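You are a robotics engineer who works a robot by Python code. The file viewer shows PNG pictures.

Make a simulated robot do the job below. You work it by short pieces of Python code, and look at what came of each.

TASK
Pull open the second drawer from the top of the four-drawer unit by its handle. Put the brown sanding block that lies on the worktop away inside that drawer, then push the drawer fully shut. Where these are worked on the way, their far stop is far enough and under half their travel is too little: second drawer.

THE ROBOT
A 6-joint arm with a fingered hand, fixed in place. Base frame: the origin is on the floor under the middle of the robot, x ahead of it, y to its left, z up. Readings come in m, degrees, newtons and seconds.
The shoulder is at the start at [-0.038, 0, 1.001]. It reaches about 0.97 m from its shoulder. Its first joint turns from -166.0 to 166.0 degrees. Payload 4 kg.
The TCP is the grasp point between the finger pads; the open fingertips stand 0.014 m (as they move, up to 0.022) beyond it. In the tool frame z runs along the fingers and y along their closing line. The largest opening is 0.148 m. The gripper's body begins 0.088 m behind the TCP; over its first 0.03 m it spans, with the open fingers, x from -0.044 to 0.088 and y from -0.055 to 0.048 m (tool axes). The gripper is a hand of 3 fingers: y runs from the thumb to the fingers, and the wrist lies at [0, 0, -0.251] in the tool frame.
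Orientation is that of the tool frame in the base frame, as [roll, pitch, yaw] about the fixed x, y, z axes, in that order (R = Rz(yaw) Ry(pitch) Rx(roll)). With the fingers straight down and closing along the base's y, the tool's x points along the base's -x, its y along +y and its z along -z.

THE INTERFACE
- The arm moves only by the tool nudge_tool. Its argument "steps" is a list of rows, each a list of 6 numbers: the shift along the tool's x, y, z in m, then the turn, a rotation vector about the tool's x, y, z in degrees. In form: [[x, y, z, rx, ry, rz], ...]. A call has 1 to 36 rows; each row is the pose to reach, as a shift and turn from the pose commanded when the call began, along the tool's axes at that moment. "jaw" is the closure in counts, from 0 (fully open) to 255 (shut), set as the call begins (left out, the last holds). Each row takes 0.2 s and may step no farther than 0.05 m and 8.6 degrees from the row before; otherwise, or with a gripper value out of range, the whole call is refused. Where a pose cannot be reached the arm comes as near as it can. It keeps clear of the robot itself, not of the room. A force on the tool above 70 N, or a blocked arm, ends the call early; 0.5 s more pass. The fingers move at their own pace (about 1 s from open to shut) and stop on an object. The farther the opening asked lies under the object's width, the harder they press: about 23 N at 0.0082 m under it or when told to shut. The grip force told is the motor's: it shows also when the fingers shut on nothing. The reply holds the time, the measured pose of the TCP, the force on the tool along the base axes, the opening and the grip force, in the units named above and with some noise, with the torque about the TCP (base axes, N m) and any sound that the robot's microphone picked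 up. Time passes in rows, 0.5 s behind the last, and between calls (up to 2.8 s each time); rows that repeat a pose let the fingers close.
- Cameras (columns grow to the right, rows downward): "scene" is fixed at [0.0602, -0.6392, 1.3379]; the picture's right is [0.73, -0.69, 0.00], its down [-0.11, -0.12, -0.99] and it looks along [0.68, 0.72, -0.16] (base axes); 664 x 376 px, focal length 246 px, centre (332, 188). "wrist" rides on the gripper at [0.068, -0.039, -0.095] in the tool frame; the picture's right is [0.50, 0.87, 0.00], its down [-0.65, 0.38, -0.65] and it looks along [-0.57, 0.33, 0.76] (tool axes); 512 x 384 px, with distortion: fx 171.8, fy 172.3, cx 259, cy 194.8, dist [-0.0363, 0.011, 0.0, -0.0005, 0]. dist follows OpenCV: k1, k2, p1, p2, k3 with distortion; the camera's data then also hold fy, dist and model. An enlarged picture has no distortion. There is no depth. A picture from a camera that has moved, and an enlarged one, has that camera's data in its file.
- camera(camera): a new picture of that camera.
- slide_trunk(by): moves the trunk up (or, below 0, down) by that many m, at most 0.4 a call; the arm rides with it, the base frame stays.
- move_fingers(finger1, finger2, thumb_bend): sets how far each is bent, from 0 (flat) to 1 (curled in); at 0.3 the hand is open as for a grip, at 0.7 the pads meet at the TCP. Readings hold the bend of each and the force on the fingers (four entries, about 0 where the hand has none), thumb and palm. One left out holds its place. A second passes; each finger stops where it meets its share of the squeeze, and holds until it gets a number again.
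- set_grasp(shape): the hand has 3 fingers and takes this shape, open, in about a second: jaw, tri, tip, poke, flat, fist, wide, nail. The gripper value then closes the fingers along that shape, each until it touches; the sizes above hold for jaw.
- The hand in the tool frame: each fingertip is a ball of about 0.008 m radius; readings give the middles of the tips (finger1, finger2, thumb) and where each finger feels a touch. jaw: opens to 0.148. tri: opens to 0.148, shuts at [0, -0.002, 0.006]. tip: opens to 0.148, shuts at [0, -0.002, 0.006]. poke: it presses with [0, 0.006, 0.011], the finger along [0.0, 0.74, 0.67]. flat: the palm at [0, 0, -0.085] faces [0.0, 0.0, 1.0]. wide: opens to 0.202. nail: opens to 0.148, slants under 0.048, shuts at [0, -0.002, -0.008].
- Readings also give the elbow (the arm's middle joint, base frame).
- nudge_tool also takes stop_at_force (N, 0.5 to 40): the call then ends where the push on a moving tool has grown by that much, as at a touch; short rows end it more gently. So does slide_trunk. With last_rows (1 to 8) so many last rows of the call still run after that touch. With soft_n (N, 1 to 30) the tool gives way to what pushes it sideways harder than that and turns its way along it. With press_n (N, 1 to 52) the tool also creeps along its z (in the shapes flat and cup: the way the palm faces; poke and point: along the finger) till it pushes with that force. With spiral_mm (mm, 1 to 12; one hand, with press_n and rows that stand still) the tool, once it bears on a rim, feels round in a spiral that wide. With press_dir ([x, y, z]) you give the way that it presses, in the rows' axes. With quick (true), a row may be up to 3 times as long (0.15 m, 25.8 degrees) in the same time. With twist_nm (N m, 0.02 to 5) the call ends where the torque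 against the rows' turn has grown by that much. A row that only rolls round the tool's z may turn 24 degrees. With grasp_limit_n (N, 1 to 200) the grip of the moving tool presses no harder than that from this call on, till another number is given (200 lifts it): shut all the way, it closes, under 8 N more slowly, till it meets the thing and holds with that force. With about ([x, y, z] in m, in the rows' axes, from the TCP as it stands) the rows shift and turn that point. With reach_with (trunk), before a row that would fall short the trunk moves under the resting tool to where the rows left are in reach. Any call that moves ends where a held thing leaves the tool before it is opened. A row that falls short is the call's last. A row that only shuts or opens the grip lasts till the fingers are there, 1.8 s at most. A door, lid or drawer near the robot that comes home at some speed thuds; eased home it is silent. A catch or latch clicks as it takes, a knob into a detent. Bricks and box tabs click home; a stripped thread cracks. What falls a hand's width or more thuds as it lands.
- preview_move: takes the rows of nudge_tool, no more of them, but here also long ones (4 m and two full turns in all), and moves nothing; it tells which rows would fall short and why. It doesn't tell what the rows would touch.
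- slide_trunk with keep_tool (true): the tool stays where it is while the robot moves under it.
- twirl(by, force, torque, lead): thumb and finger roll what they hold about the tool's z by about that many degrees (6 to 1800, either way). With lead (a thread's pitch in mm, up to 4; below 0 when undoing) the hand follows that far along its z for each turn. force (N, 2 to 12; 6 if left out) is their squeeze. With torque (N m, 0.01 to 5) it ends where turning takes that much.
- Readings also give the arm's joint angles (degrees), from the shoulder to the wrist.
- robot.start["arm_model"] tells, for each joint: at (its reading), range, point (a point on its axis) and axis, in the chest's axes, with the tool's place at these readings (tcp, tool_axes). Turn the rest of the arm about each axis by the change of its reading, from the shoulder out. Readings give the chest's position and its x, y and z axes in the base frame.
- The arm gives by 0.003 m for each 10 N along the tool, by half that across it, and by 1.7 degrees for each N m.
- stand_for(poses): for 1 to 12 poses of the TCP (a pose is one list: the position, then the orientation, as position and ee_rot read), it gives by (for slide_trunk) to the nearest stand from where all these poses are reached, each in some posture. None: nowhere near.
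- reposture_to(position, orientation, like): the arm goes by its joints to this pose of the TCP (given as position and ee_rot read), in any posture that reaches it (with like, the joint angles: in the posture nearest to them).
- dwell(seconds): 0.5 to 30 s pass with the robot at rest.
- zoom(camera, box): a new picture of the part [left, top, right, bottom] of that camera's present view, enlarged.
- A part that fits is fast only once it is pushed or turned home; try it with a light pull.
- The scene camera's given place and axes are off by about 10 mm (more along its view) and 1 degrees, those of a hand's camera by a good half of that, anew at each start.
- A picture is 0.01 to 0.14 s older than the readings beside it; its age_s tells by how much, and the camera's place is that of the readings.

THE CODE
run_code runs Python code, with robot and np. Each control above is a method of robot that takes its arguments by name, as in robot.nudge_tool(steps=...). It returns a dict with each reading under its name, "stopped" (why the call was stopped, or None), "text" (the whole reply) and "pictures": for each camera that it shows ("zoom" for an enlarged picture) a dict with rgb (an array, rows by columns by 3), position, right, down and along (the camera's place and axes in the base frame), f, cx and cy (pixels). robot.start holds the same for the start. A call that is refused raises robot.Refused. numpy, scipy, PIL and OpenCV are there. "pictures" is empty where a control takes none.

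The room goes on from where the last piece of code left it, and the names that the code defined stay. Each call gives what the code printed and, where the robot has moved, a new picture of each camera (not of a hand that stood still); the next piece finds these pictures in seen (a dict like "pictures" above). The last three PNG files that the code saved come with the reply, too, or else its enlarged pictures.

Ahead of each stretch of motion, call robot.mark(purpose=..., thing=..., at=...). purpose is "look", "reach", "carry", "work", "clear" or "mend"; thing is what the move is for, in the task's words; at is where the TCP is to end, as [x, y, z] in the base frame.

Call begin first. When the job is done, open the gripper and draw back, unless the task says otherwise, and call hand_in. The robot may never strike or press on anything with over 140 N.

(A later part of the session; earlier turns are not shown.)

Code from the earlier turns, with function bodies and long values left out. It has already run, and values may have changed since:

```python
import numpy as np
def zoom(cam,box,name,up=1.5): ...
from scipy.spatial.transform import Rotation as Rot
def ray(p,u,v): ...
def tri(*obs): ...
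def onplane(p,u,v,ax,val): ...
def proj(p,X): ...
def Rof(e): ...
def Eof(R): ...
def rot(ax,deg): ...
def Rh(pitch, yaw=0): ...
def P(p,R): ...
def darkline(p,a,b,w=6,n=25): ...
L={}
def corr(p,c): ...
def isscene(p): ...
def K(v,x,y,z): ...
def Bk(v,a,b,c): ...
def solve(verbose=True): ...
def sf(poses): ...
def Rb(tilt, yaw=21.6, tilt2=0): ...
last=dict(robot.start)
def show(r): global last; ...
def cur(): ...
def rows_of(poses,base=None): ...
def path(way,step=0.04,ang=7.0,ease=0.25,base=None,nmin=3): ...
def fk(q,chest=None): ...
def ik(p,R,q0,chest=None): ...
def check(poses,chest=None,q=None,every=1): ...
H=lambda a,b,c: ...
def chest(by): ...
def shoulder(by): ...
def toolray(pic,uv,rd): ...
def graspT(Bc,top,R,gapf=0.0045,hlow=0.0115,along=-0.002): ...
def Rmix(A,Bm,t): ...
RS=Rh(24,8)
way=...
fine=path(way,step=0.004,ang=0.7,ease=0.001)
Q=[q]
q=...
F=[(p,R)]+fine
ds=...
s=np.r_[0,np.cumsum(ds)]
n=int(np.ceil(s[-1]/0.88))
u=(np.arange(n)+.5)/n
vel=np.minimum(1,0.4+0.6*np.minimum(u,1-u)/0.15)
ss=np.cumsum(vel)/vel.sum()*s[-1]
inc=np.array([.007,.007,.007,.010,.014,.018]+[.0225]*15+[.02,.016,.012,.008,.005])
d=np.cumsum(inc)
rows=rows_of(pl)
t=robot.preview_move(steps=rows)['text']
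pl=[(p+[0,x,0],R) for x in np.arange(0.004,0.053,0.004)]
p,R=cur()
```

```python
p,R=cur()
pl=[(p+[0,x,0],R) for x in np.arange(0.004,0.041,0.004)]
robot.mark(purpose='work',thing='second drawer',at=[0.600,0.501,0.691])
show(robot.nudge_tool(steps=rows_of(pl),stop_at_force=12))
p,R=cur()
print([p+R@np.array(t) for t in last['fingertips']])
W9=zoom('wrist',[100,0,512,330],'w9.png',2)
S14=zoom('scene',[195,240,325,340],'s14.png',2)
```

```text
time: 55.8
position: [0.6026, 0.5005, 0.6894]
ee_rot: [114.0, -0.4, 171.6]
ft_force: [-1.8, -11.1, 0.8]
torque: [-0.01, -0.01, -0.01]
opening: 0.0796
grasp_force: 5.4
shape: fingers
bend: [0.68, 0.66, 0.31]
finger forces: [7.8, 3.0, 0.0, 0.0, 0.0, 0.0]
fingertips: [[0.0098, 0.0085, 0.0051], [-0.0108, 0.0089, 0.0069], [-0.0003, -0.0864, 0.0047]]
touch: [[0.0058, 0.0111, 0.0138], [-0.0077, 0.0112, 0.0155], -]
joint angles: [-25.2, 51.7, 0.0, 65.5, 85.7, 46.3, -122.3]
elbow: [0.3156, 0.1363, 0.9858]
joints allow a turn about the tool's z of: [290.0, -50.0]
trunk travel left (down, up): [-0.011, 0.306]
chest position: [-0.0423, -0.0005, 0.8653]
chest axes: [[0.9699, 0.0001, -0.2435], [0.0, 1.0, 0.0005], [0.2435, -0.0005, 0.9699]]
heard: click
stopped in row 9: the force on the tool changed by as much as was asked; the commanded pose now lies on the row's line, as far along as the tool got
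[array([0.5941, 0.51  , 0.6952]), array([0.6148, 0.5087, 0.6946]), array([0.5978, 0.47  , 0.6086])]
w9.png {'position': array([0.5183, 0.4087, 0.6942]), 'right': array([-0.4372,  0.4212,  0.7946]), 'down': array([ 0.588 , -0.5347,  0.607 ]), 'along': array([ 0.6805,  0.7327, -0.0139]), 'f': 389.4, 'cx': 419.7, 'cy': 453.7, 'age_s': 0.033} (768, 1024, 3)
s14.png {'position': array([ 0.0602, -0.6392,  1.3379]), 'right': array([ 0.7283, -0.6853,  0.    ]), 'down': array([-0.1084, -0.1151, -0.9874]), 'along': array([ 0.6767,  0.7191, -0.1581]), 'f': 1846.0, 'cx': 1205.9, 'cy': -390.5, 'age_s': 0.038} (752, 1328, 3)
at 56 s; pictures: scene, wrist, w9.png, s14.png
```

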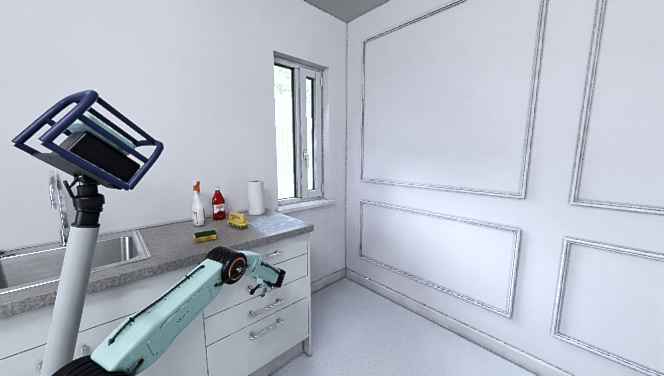

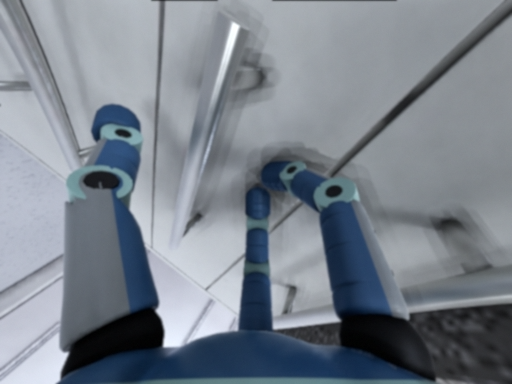

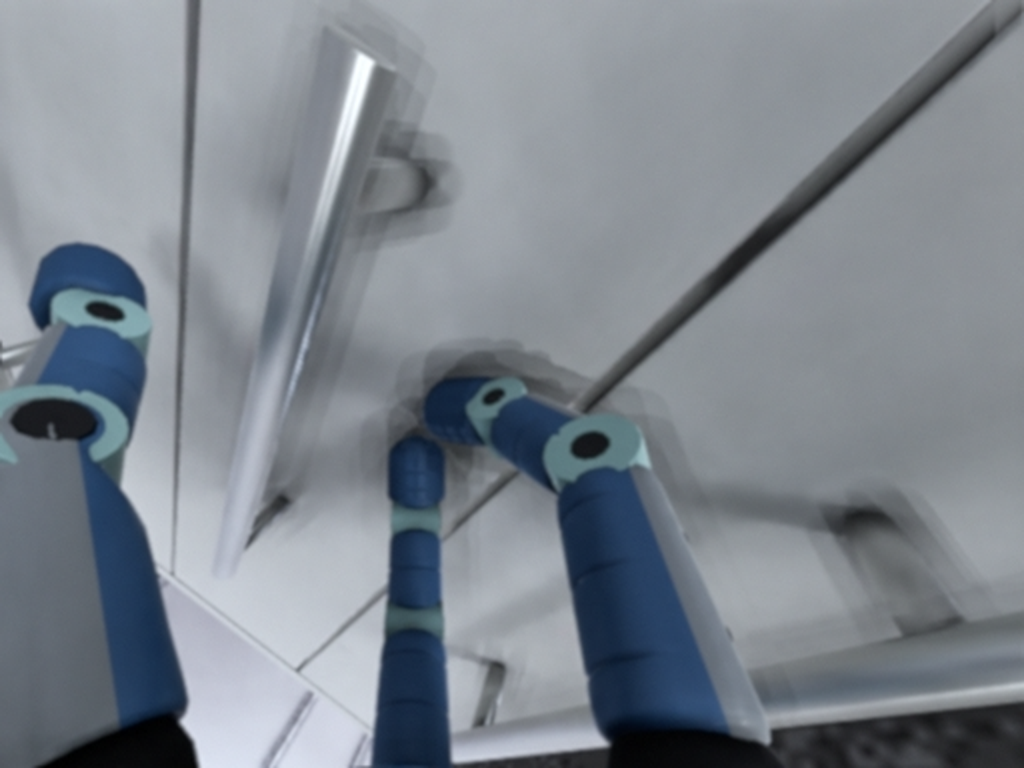

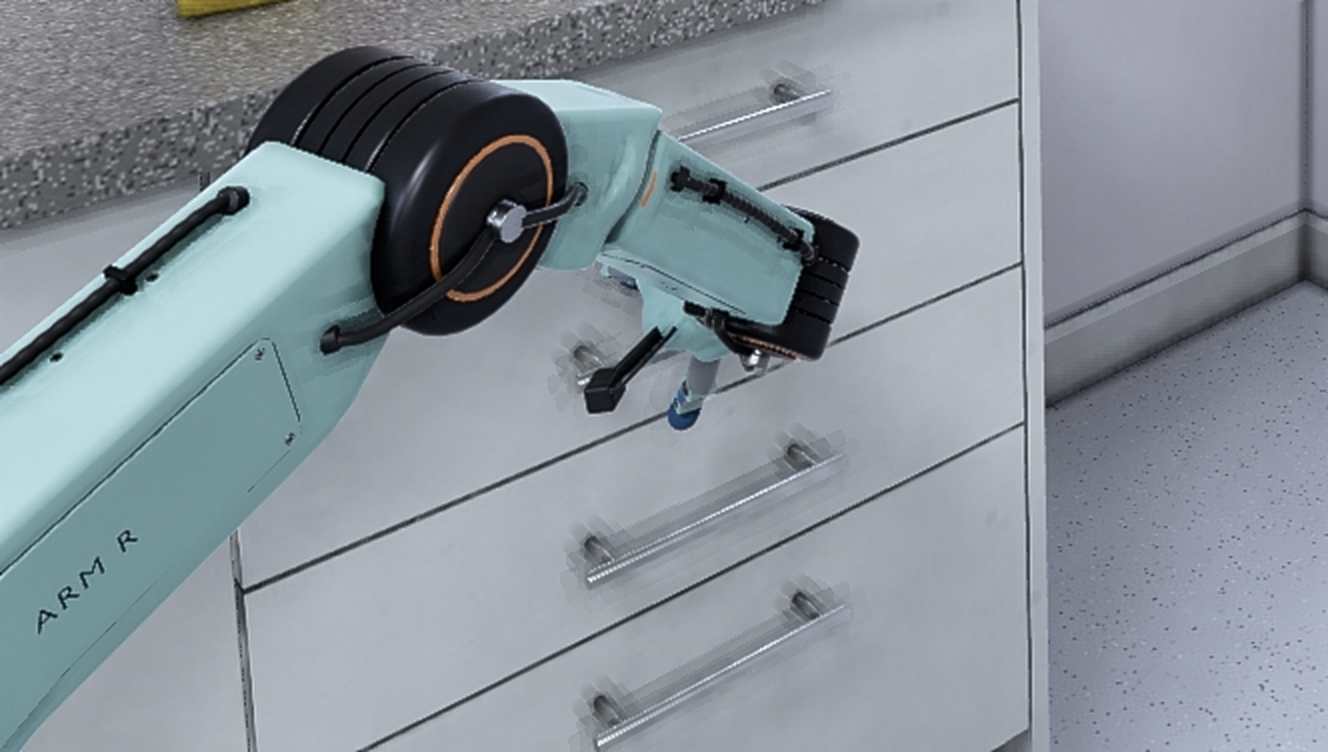

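```python
p,R=cur()
robot.mark(purpose='clear',thing='second drawer',at=[0.59,0.29,0.74])
show(robot.nudge_tool(steps=rows_of([(p+[0,-0.010,0.001],R),(p+[0,-0.028,0.004],R),(p+[-0.001,-0.05,0.009],R)])))
pl=path([([0.59,0.29,0.74],R)],step=0.035,ease=0.35)
show(robot.nudge_tool(steps=rows_of(pl),jaw=0))
S15=zoom('scene',[200,262,310,324],'s15.png',2)
S16=zoom('scene',[180,170,330,270],'s16.png',2)
for k,(a,b) in dict(gap23=((60,682),(1290,162)),right=((1298,10),(1310,740))).items(): print(k,darkline(S15,a,b),L[k][1])
```

```text
time: 56.7
position: [0.6009, 0.4921, 0.6926]
ee_rot: [113.9, -0.3, 171.8]
ft_force: [-0.6, 0.1, -0.2]
torque: [-0.04, 0.01, 0.02]
opening: 0.0788
grasp_force: 0.1
shape: fingers
bend: [0.67, 0.68, 0.31]
finger forces: [0.1, 0.0, 0.0, 0.0, 0.1, 0.0]
fingertips: [[0.0119, 0.0063, 0.006], [-0.0113, 0.006, 0.0058], [-0.0003, -0.0864, 0.0047]]
joint angles: [-24.7, 50.9, 0.0, 66.9, 86.1, 46.9, -123.3]
elbow: [0.3152, 0.1311, 0.9909]
joints allow a turn about the tool's z of: [290.0, -50.0]
trunk travel left (down, up): [-0.011, 0.306]
chest position: [-0.0425, -0.0005, 0.8653]
chest axes: [[0.97, 0.0001, -0.2432], [0.0001, 1.0, 0.0005], [0.2432, -0.0005, 0.97]]
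stopped in row 3: the held thing left the tool; the commanded pose is now the measured one
time: 58.8
position: [0.5885, 0.2918, 0.7395]
ee_rot: [113.9, -0.3, 171.8]
ft_force: [-0.6, 0.0, -0.5]
torque: [0.01, -0.01, -0.03]
opening: 0.1471
grasp_force: 0.0
shape: jaw
bend: [0.3, 0.3, 0.31]
finger forces: [0.0, 0.0, 0.1, 0.0, 0.1, 0.0]
fingertips: [[0.0708, 0.0402, 0.0061], [-0.0705, 0.0406, 0.0062], [0.0002, -0.0817, 0.0057]]
joint angles: [-6.7, 36.0, 0.0, 87.3, 82.0, 61.8, -132.1]
elbow: [0.2975, 0.0266, 1.0683]
joints allow a turn about the tool's z of: [300.0, -40.0]
trunk travel left (down, up): [-0.011, 0.306]
chest position: [-0.0424, 0.0001, 0.8653]
chest axes: [[0.97, -0.0001, -0.2433], [0.0, 1.0, -0.0001], [0.2433, 0.0001, 0.97]]
s15.png {'position': array([ 0.0602, -0.6392,  1.3379]), 'right': array([ 0.7283, -0.6853,  0.    ]), 'down': array([-0.1084, -0.1151, -0.9874]), 'along': array([ 0.6767,  0.7191, -0.1581]), 'f': 2963.4, 'cx': 1594.1, 'cy': -891.1, 'age_s': 0.025} (752, 1328, 3)
s16.png {'position': array([ 0.0602, -0.6392,  1.3379]), 'right': array([ 0.7283, -0.6853,  0.    ]), 'down': array([-0.1084, -0.1151, -0.9874]), 'along': array([ 0.6767,  0.7191, -0.1581]), 'f': 1846.0, 'cx': 1243.5, 'cy': 135.9, 'age_s': 0.025} (752, 1328, 3)
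gap23 ([array([ 59.4169, 680.618 ]), array([1289.81  ,  161.5495])], np.float64(0.3342670063918801)) [array([ 59.2943, 680.3243]), array([1289.9916,  161.9801])]
right ([array([1297.3067,   10.0122]), array([1310.1656,  739.9971])], np.float64(0.4417929956145029)) [array([1297.9404,   10.001 ]), array([1310.0504,  739.9992])]
at 59 s; pictures: scene, wrist, s15.png, s16.png
```

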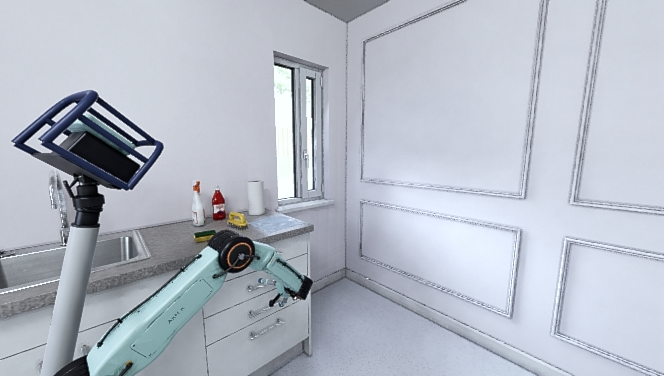

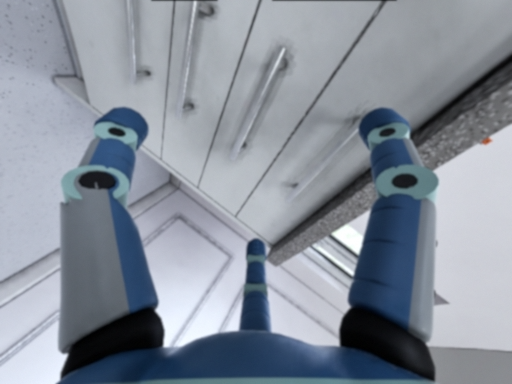

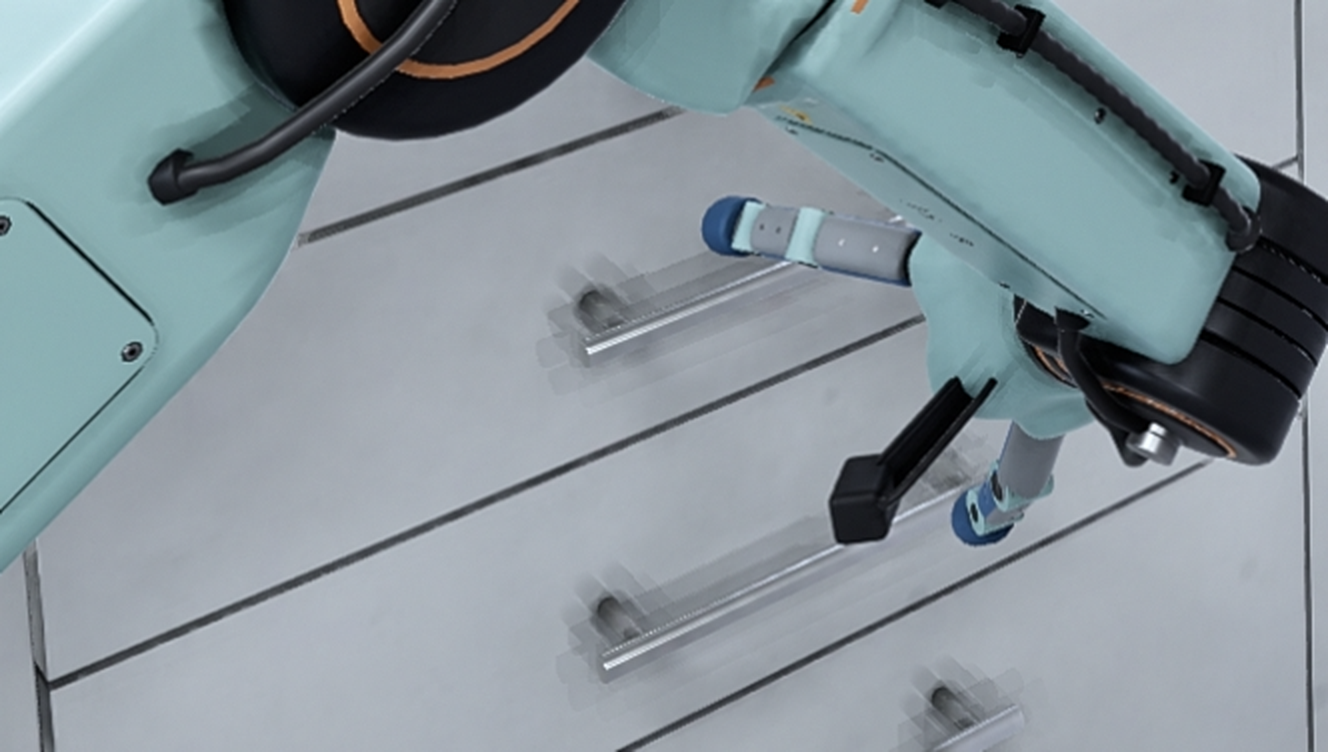

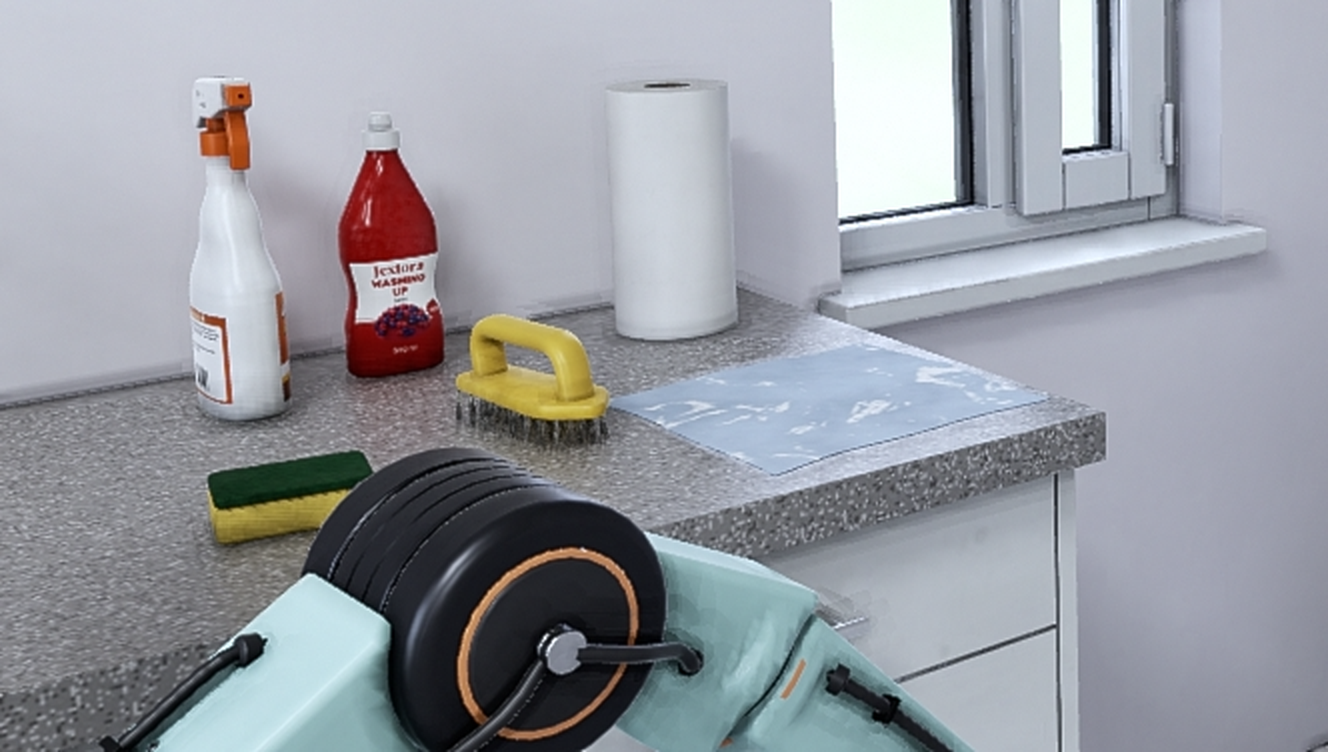

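Request:
hand_in()

```text
Handed in.
```

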